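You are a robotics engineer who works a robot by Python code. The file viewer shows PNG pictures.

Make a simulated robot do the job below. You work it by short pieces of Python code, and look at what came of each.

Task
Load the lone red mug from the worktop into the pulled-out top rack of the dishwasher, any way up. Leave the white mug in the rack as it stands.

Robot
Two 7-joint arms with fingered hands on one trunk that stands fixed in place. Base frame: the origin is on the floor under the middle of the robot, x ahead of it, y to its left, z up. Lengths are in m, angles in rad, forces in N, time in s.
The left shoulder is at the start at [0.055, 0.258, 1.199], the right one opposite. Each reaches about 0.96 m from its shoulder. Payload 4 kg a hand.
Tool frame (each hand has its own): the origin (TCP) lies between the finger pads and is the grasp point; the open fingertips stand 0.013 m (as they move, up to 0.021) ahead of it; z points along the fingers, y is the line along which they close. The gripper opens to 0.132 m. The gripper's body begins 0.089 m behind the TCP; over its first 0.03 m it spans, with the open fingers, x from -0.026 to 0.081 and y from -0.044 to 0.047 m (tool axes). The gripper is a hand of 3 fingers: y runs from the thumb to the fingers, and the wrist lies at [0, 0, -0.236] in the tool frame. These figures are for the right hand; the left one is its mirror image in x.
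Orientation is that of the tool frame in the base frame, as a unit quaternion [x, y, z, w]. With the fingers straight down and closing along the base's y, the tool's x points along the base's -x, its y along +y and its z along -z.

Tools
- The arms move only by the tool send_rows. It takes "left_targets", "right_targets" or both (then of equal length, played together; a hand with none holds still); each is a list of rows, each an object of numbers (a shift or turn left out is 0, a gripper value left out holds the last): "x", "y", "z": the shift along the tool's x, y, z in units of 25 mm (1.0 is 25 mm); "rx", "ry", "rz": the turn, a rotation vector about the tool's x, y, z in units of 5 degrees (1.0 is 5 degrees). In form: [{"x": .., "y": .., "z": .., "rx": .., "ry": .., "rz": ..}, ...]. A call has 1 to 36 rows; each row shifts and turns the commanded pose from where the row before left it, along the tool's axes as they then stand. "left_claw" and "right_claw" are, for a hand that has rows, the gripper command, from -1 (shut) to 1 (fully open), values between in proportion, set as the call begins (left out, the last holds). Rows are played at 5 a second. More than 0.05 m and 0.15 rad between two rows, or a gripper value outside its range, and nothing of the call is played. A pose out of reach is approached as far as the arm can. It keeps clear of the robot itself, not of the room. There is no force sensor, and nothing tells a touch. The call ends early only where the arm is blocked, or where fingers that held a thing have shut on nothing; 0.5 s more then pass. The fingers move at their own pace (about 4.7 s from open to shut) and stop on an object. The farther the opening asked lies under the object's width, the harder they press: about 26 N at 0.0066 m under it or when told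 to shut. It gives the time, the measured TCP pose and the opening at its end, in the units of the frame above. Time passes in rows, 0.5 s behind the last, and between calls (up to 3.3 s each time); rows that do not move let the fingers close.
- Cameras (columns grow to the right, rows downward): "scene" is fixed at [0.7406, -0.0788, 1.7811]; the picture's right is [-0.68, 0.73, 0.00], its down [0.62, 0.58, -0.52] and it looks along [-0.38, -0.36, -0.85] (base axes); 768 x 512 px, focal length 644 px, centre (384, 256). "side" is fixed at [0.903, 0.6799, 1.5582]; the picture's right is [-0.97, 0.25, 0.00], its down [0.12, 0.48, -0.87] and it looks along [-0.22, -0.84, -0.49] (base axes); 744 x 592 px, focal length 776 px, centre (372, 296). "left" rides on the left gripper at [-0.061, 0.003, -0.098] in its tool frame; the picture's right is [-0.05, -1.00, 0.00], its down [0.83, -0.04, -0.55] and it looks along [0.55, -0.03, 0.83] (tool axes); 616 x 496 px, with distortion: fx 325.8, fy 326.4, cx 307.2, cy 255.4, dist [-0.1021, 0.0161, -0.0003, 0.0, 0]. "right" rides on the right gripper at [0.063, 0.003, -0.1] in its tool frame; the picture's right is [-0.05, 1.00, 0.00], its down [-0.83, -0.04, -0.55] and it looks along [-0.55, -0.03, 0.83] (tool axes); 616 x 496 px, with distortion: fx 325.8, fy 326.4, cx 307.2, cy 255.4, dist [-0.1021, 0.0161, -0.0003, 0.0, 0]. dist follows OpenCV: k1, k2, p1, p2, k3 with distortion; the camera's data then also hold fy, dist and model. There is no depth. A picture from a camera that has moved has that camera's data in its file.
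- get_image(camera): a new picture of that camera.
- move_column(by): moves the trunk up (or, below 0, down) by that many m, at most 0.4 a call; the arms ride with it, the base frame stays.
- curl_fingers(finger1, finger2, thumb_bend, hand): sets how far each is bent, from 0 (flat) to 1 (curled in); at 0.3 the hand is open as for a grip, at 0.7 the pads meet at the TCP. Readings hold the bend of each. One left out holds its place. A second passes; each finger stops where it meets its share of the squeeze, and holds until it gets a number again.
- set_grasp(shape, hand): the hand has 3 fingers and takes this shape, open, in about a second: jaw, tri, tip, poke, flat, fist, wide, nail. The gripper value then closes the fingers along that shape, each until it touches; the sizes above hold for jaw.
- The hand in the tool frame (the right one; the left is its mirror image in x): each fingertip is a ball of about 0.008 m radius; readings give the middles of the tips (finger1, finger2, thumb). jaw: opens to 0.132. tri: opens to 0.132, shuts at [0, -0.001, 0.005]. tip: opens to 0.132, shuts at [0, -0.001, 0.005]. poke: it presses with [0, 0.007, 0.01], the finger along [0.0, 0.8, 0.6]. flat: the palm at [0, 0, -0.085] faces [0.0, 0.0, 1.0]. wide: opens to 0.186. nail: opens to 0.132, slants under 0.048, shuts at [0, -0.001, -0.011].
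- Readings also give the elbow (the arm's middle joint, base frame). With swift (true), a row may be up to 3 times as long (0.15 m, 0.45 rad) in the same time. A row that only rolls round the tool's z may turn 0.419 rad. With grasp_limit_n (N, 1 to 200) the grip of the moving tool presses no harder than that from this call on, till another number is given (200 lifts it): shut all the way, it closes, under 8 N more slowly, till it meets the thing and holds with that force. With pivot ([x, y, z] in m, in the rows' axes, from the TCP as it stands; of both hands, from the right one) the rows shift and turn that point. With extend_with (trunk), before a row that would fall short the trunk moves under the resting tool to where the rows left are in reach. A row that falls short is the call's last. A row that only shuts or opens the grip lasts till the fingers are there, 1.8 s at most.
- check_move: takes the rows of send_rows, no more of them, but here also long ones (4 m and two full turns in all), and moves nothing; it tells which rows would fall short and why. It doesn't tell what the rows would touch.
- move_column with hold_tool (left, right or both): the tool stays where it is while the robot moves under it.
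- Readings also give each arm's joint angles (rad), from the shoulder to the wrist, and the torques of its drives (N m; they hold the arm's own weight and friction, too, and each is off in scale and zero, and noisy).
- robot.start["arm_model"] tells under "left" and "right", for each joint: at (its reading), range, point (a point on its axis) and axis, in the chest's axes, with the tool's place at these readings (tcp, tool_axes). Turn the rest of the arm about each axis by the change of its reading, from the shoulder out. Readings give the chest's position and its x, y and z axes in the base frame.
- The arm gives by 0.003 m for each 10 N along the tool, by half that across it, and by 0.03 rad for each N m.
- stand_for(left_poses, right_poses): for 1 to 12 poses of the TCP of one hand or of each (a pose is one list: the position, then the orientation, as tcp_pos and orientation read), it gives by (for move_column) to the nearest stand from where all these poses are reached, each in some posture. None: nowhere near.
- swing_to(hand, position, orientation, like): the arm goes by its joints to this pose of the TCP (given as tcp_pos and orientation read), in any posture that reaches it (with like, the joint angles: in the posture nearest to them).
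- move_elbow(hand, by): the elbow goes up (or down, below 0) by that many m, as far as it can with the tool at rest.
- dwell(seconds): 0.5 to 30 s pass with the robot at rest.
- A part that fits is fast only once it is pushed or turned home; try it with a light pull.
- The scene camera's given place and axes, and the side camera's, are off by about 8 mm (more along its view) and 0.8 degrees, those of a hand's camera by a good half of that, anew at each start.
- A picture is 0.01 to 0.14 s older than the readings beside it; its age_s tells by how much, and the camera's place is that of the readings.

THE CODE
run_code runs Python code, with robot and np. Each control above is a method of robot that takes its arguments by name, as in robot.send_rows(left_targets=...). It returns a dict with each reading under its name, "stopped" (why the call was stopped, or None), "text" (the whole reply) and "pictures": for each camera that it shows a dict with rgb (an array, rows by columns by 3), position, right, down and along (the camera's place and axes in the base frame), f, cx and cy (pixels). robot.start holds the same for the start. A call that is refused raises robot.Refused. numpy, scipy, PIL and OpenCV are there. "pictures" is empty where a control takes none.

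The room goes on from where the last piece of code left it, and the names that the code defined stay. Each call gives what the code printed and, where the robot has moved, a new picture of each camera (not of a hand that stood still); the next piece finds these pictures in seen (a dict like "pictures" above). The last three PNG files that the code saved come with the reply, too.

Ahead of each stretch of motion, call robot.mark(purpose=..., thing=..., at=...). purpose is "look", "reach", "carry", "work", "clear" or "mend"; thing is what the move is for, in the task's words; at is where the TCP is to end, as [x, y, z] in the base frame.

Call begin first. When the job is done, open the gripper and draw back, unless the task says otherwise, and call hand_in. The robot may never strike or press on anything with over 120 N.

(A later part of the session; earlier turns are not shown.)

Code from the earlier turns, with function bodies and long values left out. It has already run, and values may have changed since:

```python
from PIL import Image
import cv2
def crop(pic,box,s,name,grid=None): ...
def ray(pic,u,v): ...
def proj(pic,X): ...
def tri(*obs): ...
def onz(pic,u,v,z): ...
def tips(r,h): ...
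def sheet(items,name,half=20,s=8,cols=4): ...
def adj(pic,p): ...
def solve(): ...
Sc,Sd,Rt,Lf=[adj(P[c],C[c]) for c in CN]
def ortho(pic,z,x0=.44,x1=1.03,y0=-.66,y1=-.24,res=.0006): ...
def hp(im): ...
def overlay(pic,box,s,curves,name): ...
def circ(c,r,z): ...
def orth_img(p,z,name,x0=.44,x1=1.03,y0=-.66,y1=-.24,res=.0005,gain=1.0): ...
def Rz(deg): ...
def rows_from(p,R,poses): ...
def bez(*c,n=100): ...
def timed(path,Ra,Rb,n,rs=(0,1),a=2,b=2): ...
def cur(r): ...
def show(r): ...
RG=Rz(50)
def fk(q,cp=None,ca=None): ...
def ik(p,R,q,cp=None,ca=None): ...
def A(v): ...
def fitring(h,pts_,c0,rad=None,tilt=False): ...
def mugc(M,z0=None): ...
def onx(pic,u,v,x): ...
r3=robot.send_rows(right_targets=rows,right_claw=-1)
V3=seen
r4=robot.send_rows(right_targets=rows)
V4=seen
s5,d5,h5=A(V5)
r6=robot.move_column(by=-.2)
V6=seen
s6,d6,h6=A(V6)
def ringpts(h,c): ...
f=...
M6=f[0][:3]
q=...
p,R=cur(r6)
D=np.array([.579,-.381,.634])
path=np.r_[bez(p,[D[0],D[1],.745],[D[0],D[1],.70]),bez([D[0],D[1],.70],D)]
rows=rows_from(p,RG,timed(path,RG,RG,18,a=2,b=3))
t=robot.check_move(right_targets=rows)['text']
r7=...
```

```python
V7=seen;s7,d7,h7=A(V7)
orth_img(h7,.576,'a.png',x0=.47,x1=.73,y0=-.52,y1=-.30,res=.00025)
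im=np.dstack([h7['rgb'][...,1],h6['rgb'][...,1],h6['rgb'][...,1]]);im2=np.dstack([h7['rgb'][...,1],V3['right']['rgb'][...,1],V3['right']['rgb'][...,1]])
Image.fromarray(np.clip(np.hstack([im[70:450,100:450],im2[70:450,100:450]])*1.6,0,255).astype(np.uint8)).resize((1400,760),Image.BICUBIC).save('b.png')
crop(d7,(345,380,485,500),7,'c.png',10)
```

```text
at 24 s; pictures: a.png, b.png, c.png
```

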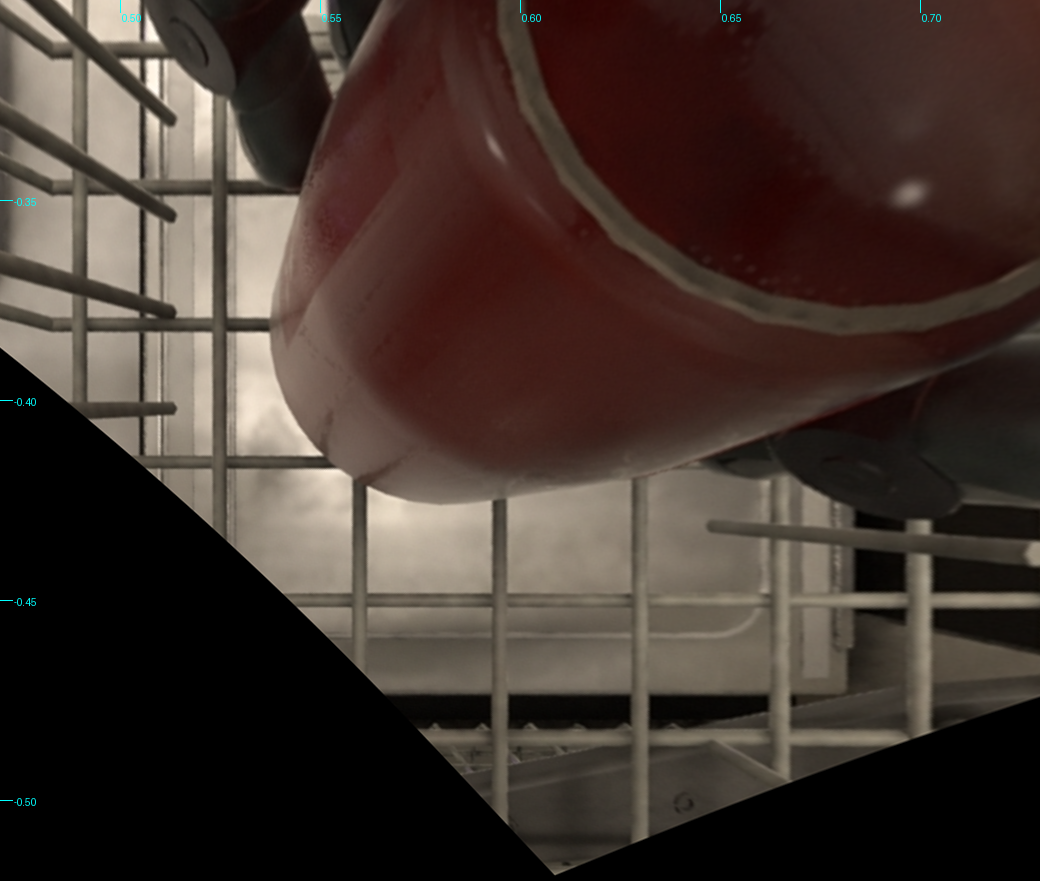

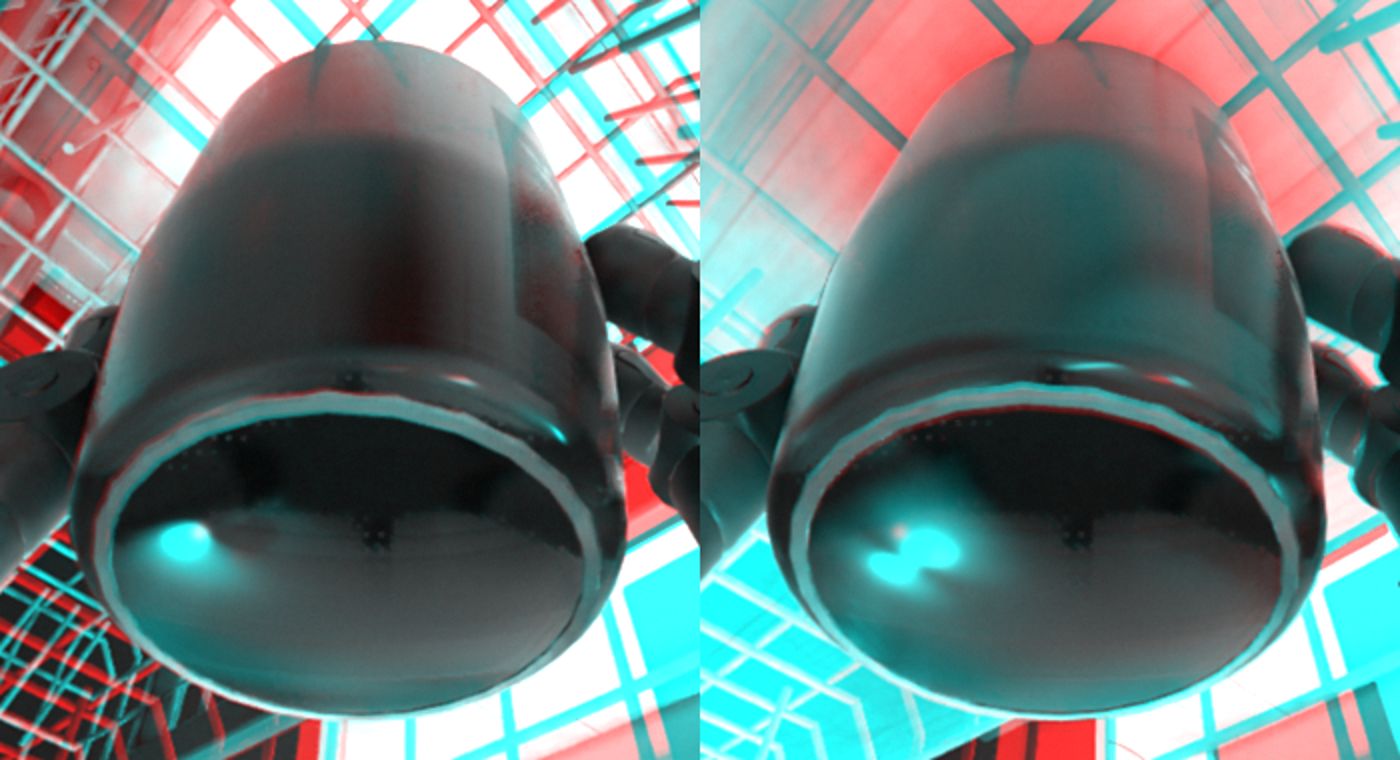

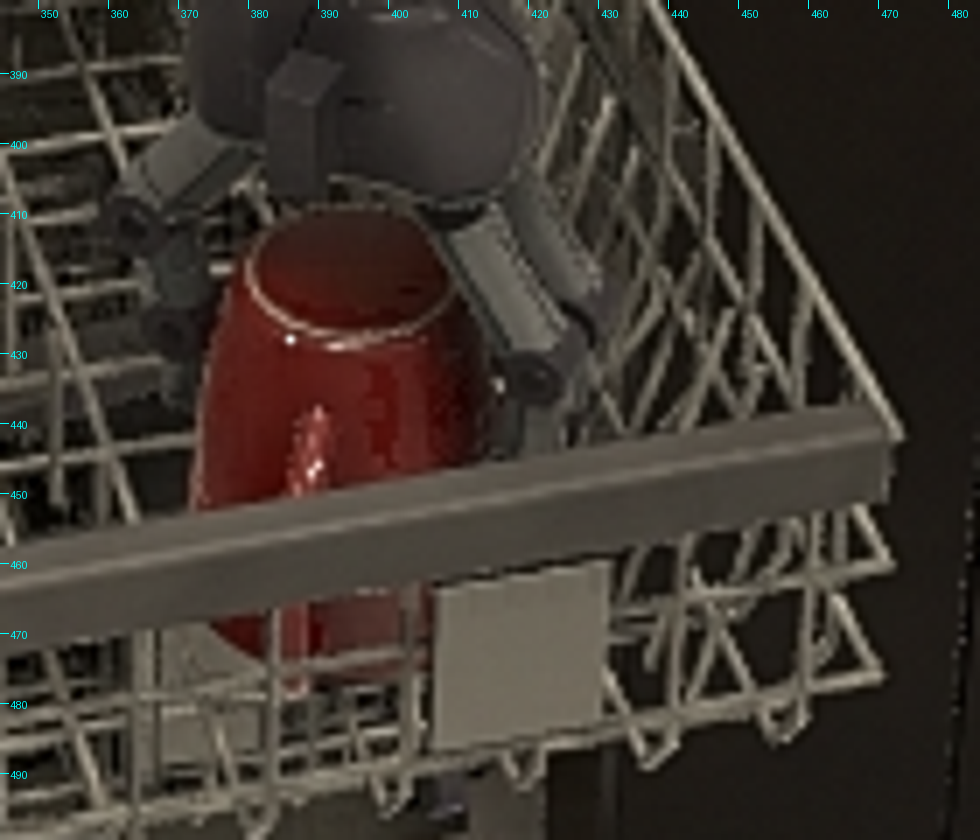

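```python
p,R=cur(r7);U=np.array([.575,-.375,.88])
rowsU=rows_from(p,RG,timed(np.r_[bez(p,p+[0,0,.09]),bez(p+[0,0,.09],p+[0,0,.16],U)],RG,RG,16,a=2.6,b=2))
print(robot.check_move(right_targets=rowsU)['text'])
robot.mark(purpose="clear",thing="red mug",at=[float(v) for v in U])
r8=robot.send_rows(right_targets=[{'x':0.}]*6,right_claw=.55);show(r8)
```

```text
every row is in reach
right fingertips at the last pose, as now bent (base frame): [[0.537, -0.358, 0.874], [0.553, -0.34, 0.874], [0.611, -0.404, 0.875]]
stopped None
time_s 26.6
right_tcp_pos [0.5809, -0.3804, 0.6316]
right_orientation [-0.423, 0.906, -0.001, -0.001]
right_opening 0.1012
right_bend [0.39, 0.39, 0.4]
right_fingertips [[0.0119, 0.058, 0.0062], [-0.0111, 0.0591, 0.0064], [0.0001, -0.0603, 0.0039]]
right_joint angles [-0.183, 2.311, 0.068, 1.84, -1.049, 0.808, 1.04]
right_joint torques [14.89, 8.01, 6.19, -2.76, 0.56, -0.09, -0.08]
right_elbow [0.3235, -0.5042, 1.119]
chest position [0.1293, -0.0018, 0.9693]
at 27 s; pictures: scene, right, side
```

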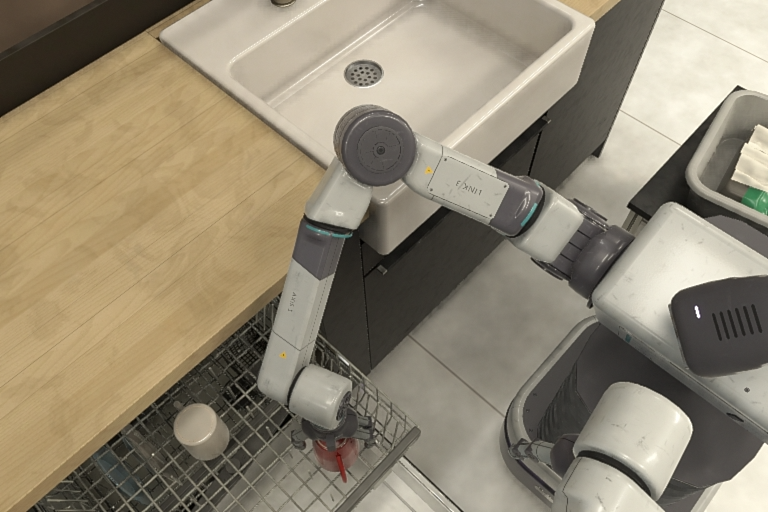

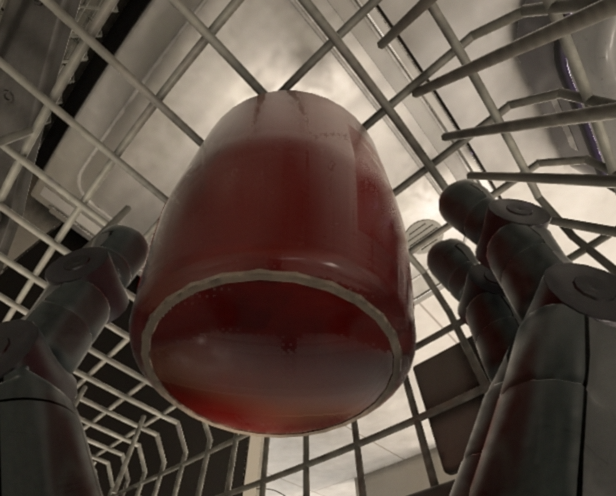

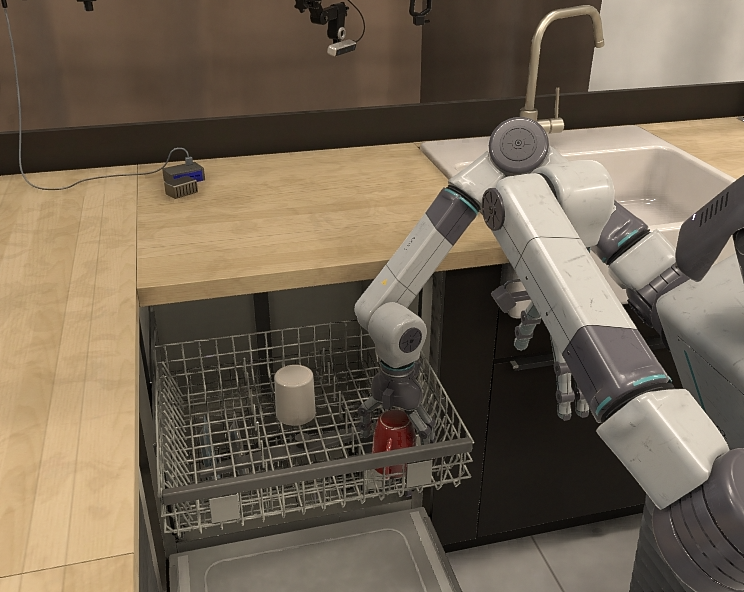

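```python
robot.mark(purpose="clear",thing="red mug",at=[float(v) for v in U])
r9=robot.send_rows(right_targets=rowsU);show(r9)
```

```text
stopped None
time_s 30.2
right_tcp_pos [0.5759, -0.3751, 0.88]
right_orientation [-0.423, 0.906, -0.001, 0.0]
right_opening 0.1012
right_bend [0.39, 0.39, 0.4]
right_fingertips [[0.0119, 0.058, 0.0062], [-0.0111, 0.0591, 0.0064], [0.0001, -0.0603, 0.0039]]
right_joint angles [0.328, 2.344, 0.093, 1.801, -0.836, 1.333, 0.932]
right_joint torques [11.81, 10.44, 7.0, -5.01, 0.77, -0.06, -0.06]
right_elbow [0.2221, -0.4998, 1.1843]
chest position [0.1291, -0.0017, 0.9693]
at 30 s; pictures: scene, right, side
```

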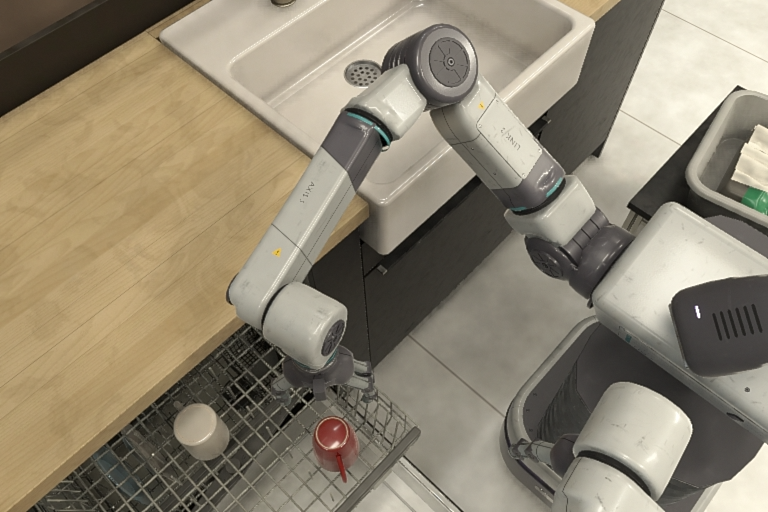

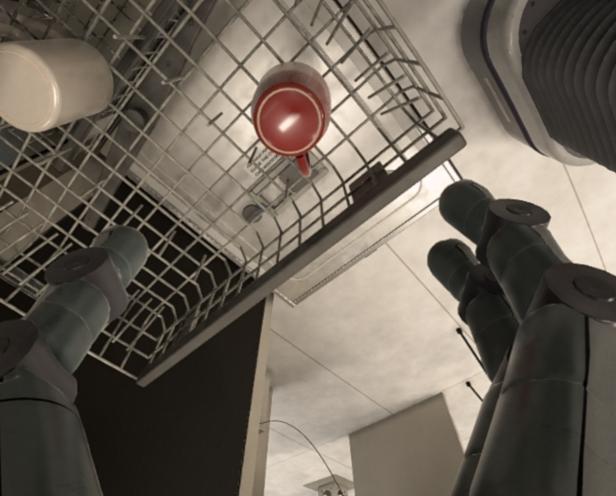

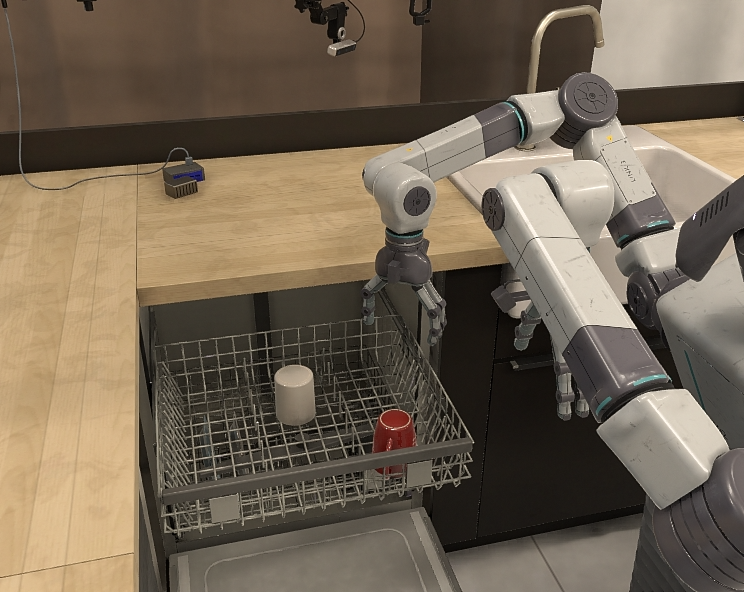

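```python
s9,d9,h9=A(seen)
Mf,e=tri((s9,332,432.5),(d9,395.5,419),(h9,290,120));print(Mf,e)
a=np.hstack([Sc['rgb'][340:512,140:430],s9['rgb'][340:512,140:430]]);Image.fromarray(a).resize((a.shape[1]*3,a.shape[0]*3),Image.BICUBIC).save('a.png')
a=np.hstack([Sd['rgb'][330:520,250:490],d9['rgb'][330:520,250:490]]);Image.fromarray(a).resize((a.shape[1]*3,a.shape[0]*3),Image.BICUBIC).save('b.png')
```

```text
[ 0.5793 -0.3811  0.6796] [0.0004, 0.0004, 0.0007]
at 30 s; pictures: a.png, b.png
```

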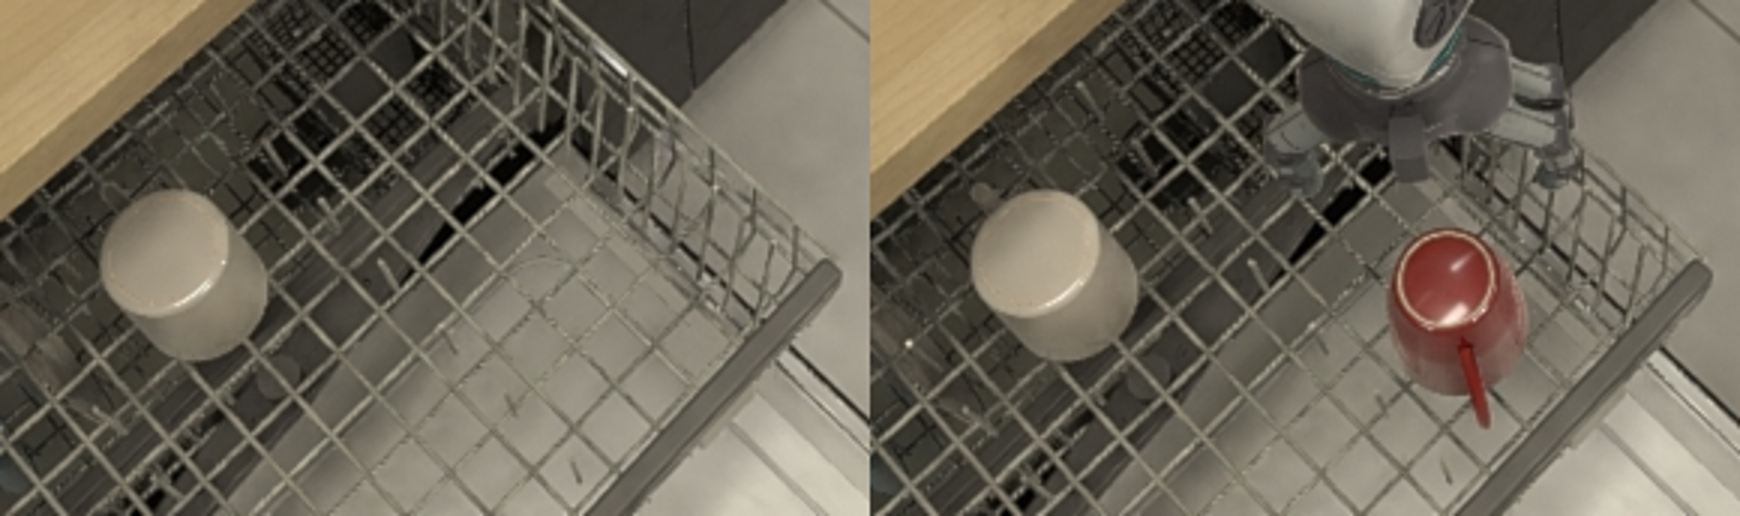

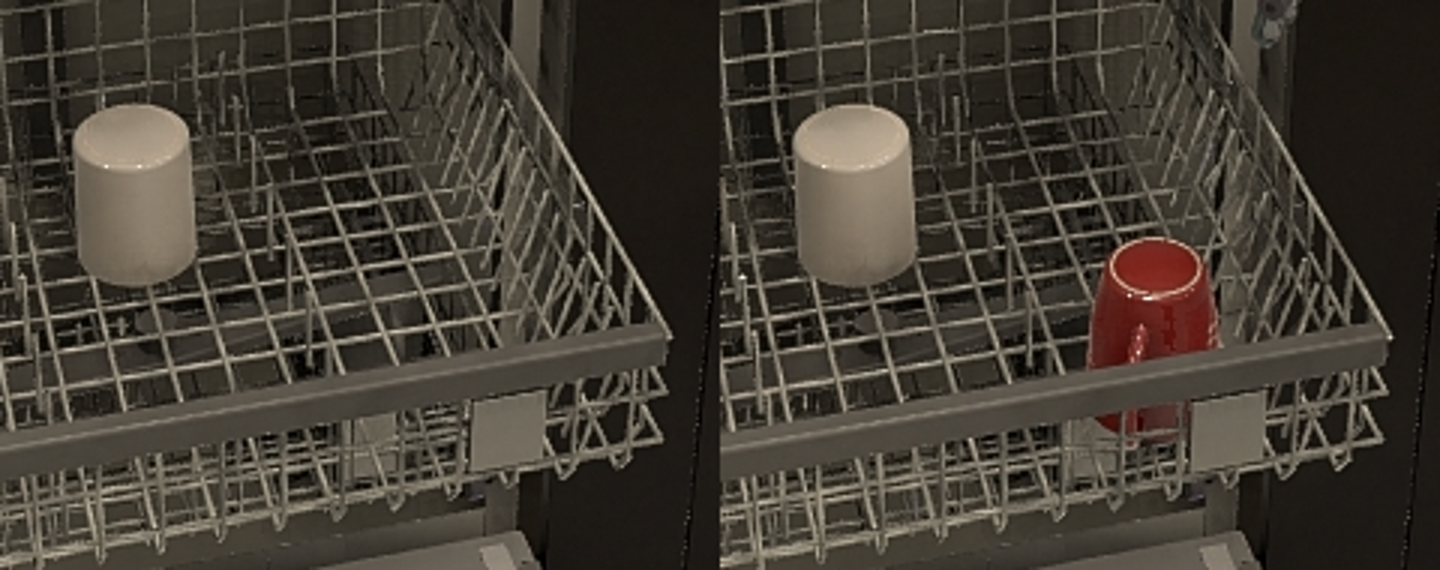

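Request:
hand_in()

```text
Handed in.
```

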